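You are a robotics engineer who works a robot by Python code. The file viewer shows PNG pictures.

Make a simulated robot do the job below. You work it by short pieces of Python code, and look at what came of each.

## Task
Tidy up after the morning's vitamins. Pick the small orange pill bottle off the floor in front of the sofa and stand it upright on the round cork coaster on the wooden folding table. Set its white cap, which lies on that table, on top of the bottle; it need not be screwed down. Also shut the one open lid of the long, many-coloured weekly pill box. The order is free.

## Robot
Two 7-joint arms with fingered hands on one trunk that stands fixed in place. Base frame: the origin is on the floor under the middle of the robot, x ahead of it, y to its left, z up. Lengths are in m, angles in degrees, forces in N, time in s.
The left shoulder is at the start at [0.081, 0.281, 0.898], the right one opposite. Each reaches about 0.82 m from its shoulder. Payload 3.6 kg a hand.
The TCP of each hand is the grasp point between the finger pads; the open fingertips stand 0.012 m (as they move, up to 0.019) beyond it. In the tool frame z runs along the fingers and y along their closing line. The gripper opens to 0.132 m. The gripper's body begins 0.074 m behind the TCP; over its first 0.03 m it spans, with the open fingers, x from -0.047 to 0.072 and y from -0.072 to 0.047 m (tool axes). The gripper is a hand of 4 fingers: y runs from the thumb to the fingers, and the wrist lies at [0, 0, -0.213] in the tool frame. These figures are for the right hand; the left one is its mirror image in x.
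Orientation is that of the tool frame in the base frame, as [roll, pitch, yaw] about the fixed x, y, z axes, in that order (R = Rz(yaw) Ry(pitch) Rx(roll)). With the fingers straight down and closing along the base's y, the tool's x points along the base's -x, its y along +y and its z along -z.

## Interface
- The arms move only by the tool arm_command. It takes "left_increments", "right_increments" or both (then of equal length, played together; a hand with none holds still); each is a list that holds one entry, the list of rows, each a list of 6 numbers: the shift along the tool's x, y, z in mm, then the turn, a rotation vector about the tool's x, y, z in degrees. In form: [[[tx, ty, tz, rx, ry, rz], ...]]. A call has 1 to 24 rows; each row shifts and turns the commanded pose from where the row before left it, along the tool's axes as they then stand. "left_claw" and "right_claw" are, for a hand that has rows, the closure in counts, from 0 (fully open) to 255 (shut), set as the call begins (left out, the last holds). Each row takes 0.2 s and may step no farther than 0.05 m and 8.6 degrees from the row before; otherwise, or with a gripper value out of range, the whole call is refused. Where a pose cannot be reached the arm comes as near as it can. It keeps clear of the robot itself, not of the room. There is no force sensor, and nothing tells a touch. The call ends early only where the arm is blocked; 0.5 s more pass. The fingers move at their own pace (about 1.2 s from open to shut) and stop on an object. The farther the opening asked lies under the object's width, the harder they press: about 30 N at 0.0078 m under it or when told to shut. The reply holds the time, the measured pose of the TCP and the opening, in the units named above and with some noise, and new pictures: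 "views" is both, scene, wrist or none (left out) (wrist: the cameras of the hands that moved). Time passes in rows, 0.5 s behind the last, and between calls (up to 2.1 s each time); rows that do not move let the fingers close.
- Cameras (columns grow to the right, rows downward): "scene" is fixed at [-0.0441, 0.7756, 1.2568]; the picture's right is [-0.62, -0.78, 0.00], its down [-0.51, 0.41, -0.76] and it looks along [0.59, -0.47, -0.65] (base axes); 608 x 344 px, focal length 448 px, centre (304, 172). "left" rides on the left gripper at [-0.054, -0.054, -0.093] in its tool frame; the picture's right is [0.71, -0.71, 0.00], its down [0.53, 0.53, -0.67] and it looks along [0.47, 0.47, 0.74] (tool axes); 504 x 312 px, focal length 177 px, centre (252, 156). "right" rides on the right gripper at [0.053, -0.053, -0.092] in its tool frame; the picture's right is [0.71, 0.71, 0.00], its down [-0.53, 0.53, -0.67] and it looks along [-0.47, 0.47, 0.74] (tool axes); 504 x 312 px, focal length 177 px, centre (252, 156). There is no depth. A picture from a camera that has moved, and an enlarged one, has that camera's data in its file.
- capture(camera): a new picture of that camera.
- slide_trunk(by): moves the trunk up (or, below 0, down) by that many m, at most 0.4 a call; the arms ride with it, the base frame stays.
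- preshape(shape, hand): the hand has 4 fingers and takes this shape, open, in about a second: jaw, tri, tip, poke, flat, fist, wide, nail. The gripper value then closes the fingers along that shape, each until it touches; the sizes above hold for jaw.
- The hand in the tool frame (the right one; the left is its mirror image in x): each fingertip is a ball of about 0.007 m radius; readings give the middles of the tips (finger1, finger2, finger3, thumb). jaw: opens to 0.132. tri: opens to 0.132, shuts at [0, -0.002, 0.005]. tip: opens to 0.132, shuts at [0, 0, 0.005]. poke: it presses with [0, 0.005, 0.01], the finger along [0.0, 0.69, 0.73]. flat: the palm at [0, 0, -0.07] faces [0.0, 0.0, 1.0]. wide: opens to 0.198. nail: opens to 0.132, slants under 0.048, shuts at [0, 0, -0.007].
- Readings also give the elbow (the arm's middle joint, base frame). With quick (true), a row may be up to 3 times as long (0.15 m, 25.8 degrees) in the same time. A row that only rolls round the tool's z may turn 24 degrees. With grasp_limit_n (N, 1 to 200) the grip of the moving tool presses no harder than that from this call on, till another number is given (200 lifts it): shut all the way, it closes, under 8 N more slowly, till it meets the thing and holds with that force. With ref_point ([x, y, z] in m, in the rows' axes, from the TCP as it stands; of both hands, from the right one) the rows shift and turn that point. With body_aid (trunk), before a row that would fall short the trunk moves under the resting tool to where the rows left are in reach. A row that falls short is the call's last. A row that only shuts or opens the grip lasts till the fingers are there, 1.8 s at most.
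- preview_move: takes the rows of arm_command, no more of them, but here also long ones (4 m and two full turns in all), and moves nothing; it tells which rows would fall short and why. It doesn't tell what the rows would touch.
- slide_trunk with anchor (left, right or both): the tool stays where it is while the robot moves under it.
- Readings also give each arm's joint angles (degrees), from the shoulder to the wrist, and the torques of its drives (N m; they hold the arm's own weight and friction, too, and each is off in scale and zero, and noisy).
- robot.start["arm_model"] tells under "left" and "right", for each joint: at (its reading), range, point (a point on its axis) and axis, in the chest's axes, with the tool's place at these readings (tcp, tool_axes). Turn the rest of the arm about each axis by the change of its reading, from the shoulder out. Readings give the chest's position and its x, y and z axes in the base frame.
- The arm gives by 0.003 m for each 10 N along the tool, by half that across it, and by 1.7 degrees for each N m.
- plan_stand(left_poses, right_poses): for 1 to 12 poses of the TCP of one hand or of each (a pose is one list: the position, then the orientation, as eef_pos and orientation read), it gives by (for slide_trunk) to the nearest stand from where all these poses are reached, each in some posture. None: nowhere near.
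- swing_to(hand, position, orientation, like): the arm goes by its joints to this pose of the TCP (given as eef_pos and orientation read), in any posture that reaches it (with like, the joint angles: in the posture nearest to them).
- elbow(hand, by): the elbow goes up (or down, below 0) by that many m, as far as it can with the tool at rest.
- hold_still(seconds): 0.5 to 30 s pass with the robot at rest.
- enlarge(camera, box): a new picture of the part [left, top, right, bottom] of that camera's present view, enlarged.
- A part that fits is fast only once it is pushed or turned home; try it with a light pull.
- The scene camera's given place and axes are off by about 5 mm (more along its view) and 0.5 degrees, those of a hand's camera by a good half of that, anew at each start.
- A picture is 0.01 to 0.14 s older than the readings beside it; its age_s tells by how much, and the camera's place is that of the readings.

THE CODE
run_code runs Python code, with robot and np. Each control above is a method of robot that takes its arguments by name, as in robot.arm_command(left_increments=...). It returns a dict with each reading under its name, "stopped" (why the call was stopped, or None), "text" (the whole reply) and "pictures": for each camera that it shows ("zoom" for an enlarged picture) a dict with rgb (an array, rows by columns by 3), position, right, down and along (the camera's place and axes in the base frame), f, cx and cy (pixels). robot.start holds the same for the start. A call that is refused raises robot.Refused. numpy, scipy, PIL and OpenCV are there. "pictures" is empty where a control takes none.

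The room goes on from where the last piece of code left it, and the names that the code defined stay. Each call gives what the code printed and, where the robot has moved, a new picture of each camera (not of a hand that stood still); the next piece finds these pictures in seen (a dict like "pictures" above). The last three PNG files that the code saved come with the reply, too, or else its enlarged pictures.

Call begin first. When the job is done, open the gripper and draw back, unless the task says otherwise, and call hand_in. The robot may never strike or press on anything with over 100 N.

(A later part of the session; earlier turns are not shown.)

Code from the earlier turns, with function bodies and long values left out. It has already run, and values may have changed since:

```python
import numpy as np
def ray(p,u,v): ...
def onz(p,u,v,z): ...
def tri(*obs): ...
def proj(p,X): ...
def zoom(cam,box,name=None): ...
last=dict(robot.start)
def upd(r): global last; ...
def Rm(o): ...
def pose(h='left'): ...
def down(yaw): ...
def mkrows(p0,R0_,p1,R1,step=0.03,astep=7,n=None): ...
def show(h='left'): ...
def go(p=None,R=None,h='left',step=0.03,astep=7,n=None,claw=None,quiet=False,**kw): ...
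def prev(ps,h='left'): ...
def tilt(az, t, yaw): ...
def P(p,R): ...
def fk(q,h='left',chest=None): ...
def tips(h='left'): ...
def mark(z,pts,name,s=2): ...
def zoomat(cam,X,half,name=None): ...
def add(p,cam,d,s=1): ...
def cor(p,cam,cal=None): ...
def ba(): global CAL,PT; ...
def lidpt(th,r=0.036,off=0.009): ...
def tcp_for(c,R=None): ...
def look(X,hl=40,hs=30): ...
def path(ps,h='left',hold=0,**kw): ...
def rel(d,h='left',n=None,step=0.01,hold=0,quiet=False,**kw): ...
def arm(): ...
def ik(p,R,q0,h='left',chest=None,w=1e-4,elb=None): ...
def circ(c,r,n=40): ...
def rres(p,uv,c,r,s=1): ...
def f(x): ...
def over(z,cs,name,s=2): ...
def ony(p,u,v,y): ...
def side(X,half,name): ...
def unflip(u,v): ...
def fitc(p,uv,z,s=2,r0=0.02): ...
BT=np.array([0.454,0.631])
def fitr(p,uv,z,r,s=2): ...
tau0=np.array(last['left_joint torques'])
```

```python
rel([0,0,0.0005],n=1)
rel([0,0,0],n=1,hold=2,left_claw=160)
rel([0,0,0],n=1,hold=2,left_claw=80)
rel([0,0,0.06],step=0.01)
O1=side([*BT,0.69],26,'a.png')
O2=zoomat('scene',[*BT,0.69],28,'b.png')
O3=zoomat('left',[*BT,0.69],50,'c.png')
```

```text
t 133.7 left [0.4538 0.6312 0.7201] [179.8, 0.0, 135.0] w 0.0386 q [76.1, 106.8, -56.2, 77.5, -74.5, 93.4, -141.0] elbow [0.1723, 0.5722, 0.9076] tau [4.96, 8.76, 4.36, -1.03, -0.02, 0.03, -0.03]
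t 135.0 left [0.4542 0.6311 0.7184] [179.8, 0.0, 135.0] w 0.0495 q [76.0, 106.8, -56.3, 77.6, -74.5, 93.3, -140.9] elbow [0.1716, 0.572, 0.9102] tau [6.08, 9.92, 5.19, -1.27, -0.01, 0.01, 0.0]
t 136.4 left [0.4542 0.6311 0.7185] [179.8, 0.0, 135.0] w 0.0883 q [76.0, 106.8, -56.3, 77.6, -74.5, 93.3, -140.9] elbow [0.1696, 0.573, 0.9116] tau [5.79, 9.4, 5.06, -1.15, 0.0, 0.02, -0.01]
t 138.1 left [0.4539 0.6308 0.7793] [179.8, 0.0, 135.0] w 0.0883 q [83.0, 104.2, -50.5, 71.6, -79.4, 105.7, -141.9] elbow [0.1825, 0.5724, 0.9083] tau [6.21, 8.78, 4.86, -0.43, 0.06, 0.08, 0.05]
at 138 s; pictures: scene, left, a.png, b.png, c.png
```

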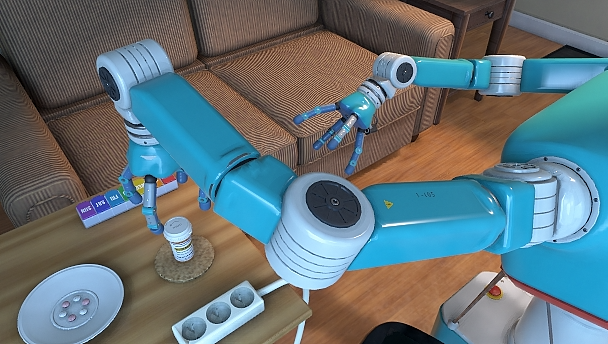

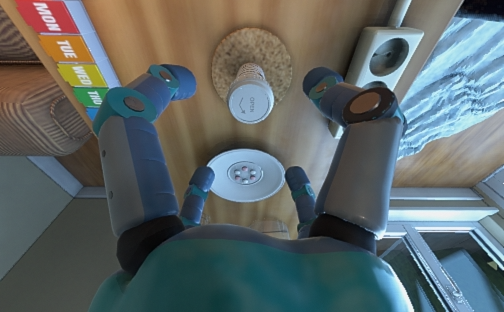

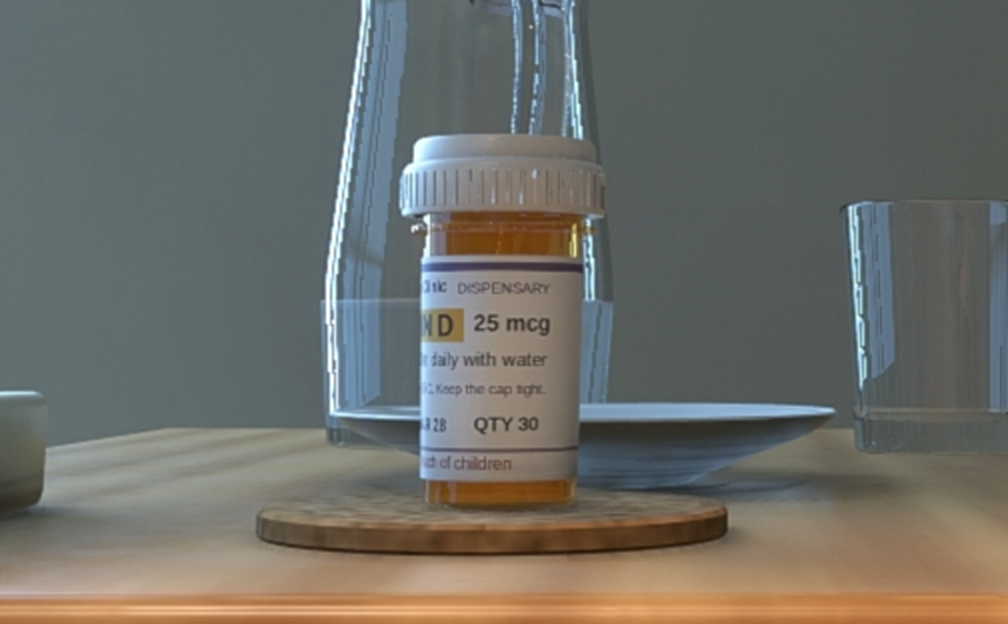

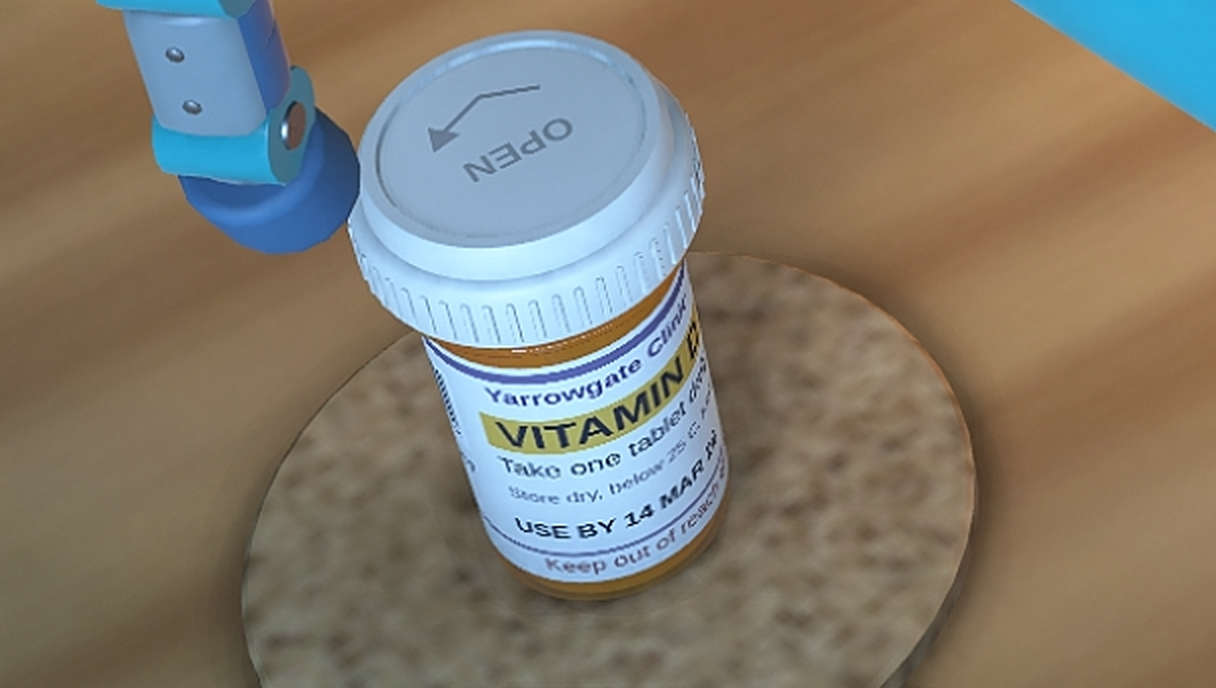

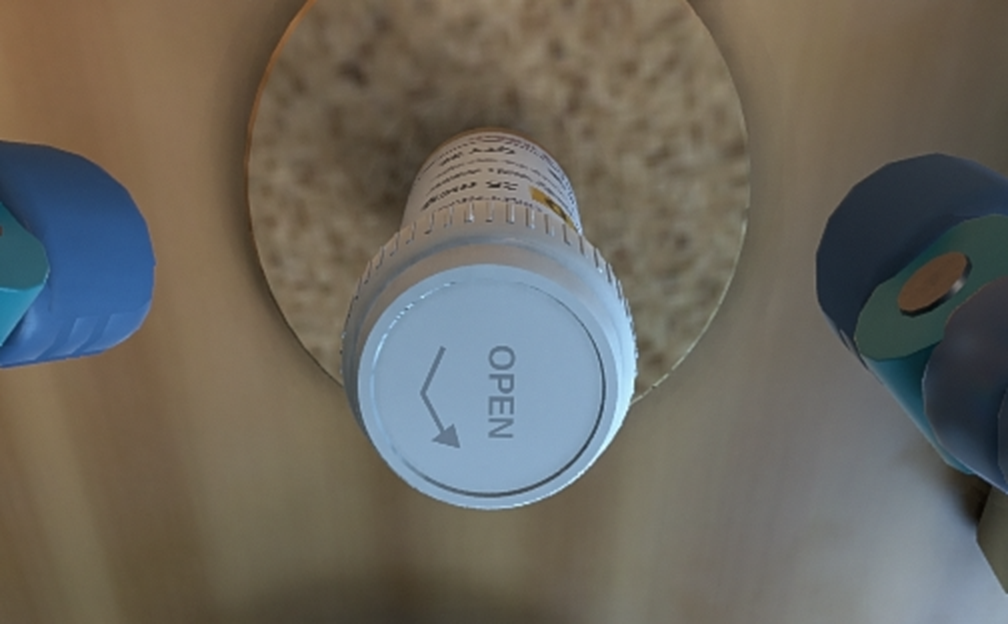

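```python
O4=side([0.645,0.58,0.66],20,'a.png')
go([0.48,-0.1,0.76],tilt(90,20,180),h='right',step=0.035)
go([0.42,-0.25,0.80],down(150),h='right',step=0.035)
go([0.45,0.60,0.81],down(135),step=0.02,claw=0)
go([0.43,0.36,0.81],down(135),step=0.03);arm()
upd(robot.hold_still(seconds=2))
O5=zoom('scene',[0,140,330,344]);mark(O5,[],'b.png')
O6=zoom('scene',[70,150,210,230]);mark(O6,[],'c.png')
```

```text
t 141.0 right [ 0.4806 -0.099   0.7587] [159.9, -0.1, 180.0] w 0.1319 q [96.6, 52.7, -43.9, 106.8, 101.7, -94.9, -12.4] elbow [0.3904, -0.415, 0.8348] tau [13.97, 2.23, 3.46, -0.24, 0.35, 0.11, -0.08]
t 142.6 right [ 0.4191 -0.2501  0.799 ] [-180.0, -0.1, 150.2] w 0.1319 q [106.9, 77.4, -52.9, 119.3, 115.5, -106.0, 12.1] elbow [0.3114, -0.5009, 0.9226] tau [10.49, 1.4, 3.22, -1.68, 0.16, -0.09, -0.16]
t 143.6 left [0.4487 0.5989 0.81  ] [179.7, 0.0, 135.0] w 0.1323 q [85.4, 104.5, -48.1, 77.3, -78.5, 109.8, -135.3] elbow [0.1795, 0.5674, 0.9212] tau [6.41, 6.68, 4.96, -0.82, 0.03, 0.09, 0.0]
t 145.6 left [0.4304 0.3579 0.8145] [179.9, -0.2, 135.0] w 0.1323 q [94.1, 91.0, -42.2, 112.6, -66.7, 111.4, -83.5] elbow [0.243, 0.5498, 0.9131] tau [7.39, 5.11, 4.69, -1.7, 0.08, -0.11, -0.04]
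[[0.1099 0.2776 0.8359]
 [0.2443 0.55   0.9127]
 [0.4295 0.3598 1.0281]] [0.066, 0.0014, 0.8271] [-0.102, 0.573]
at 148 s; pictures: scene, right, left, a.png, b.png, c.png
```

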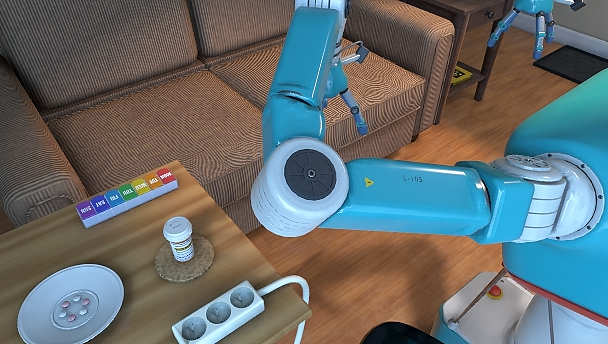

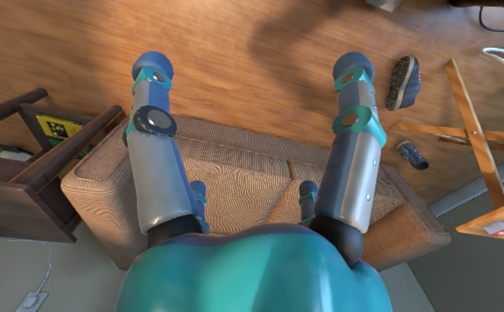

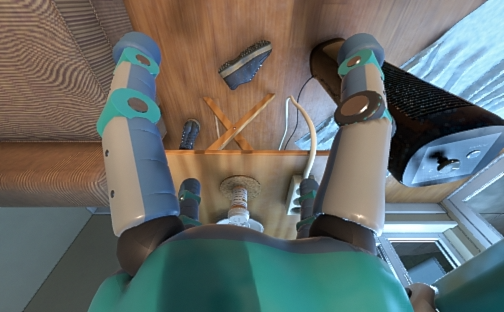

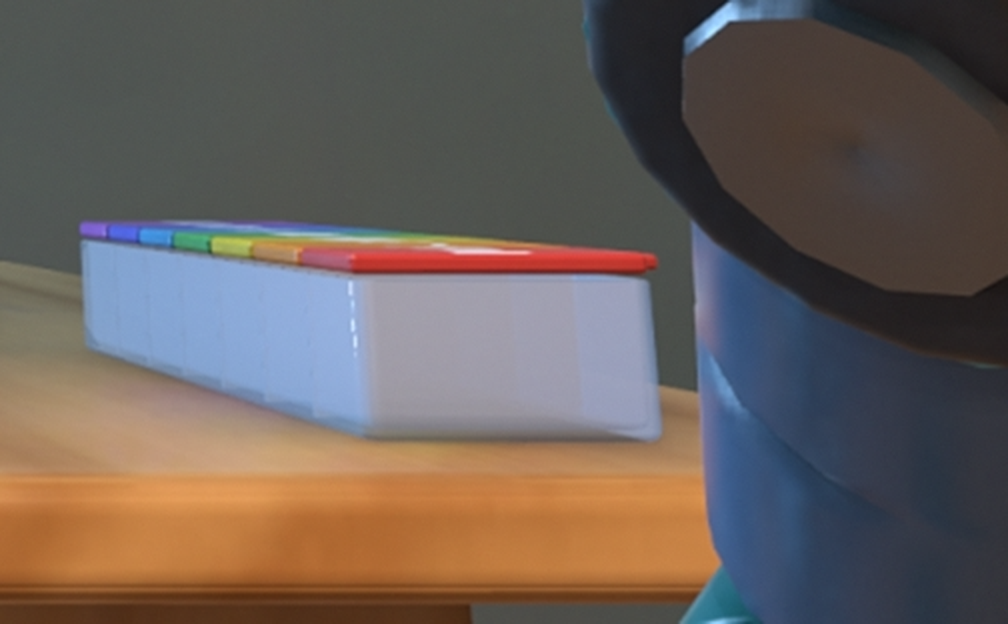

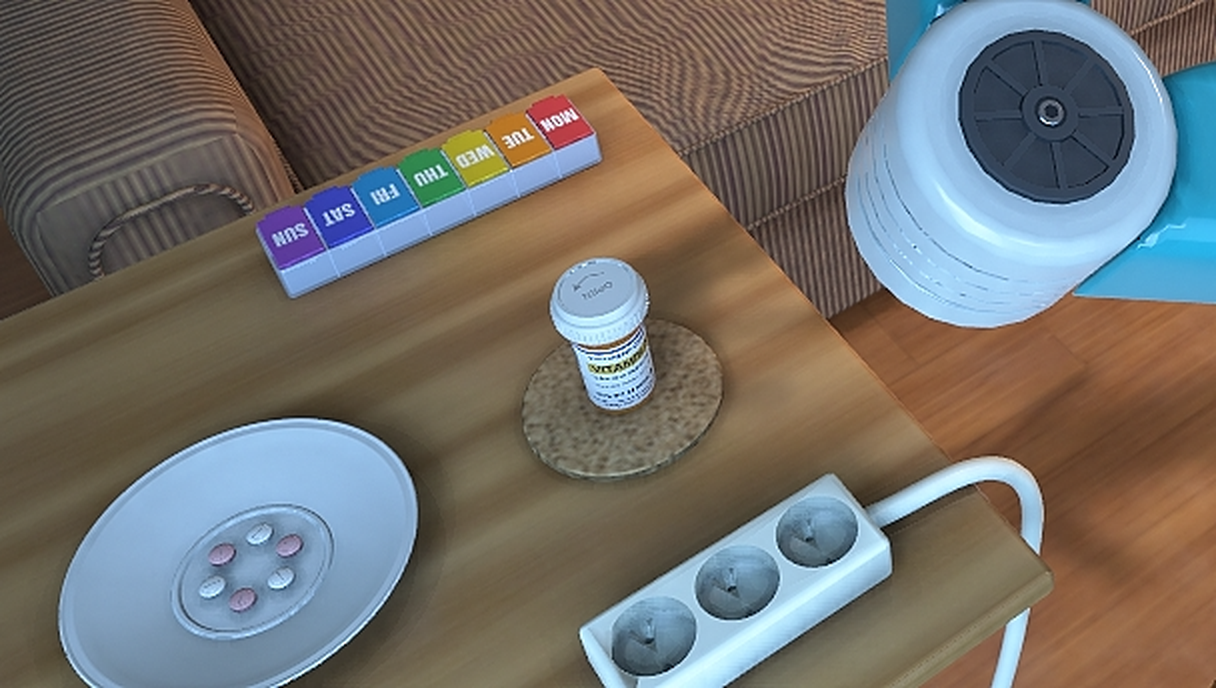

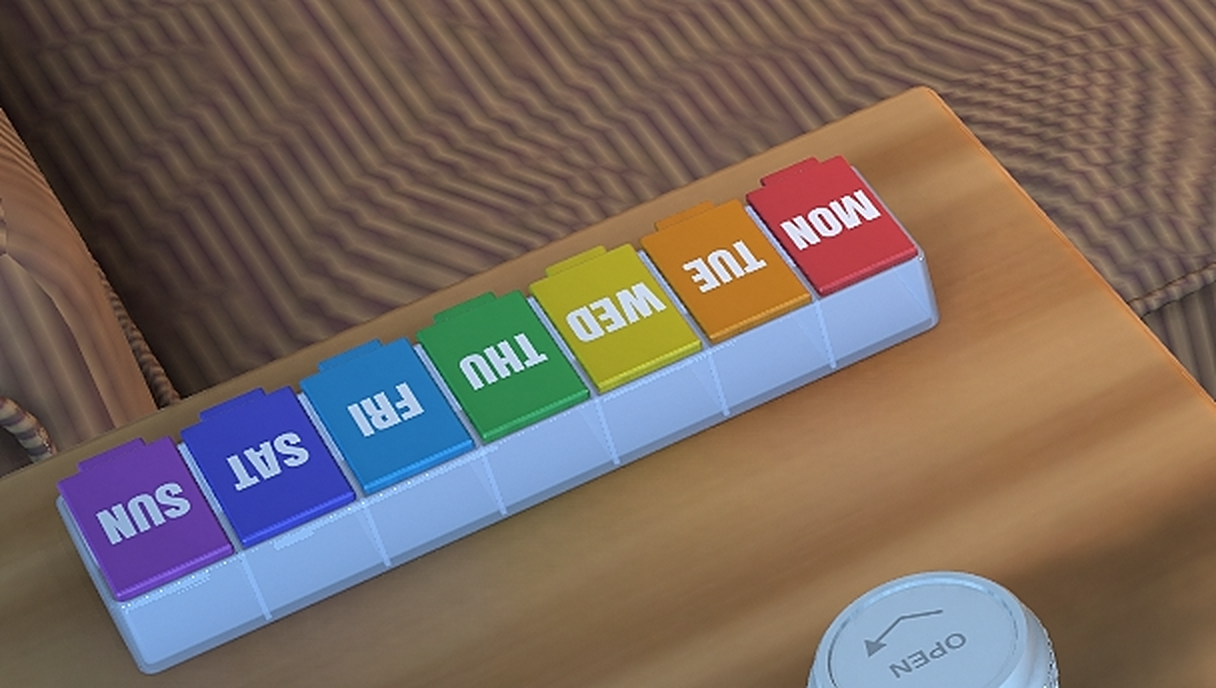

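Request:
hand_in()

```text
Handed in.
```

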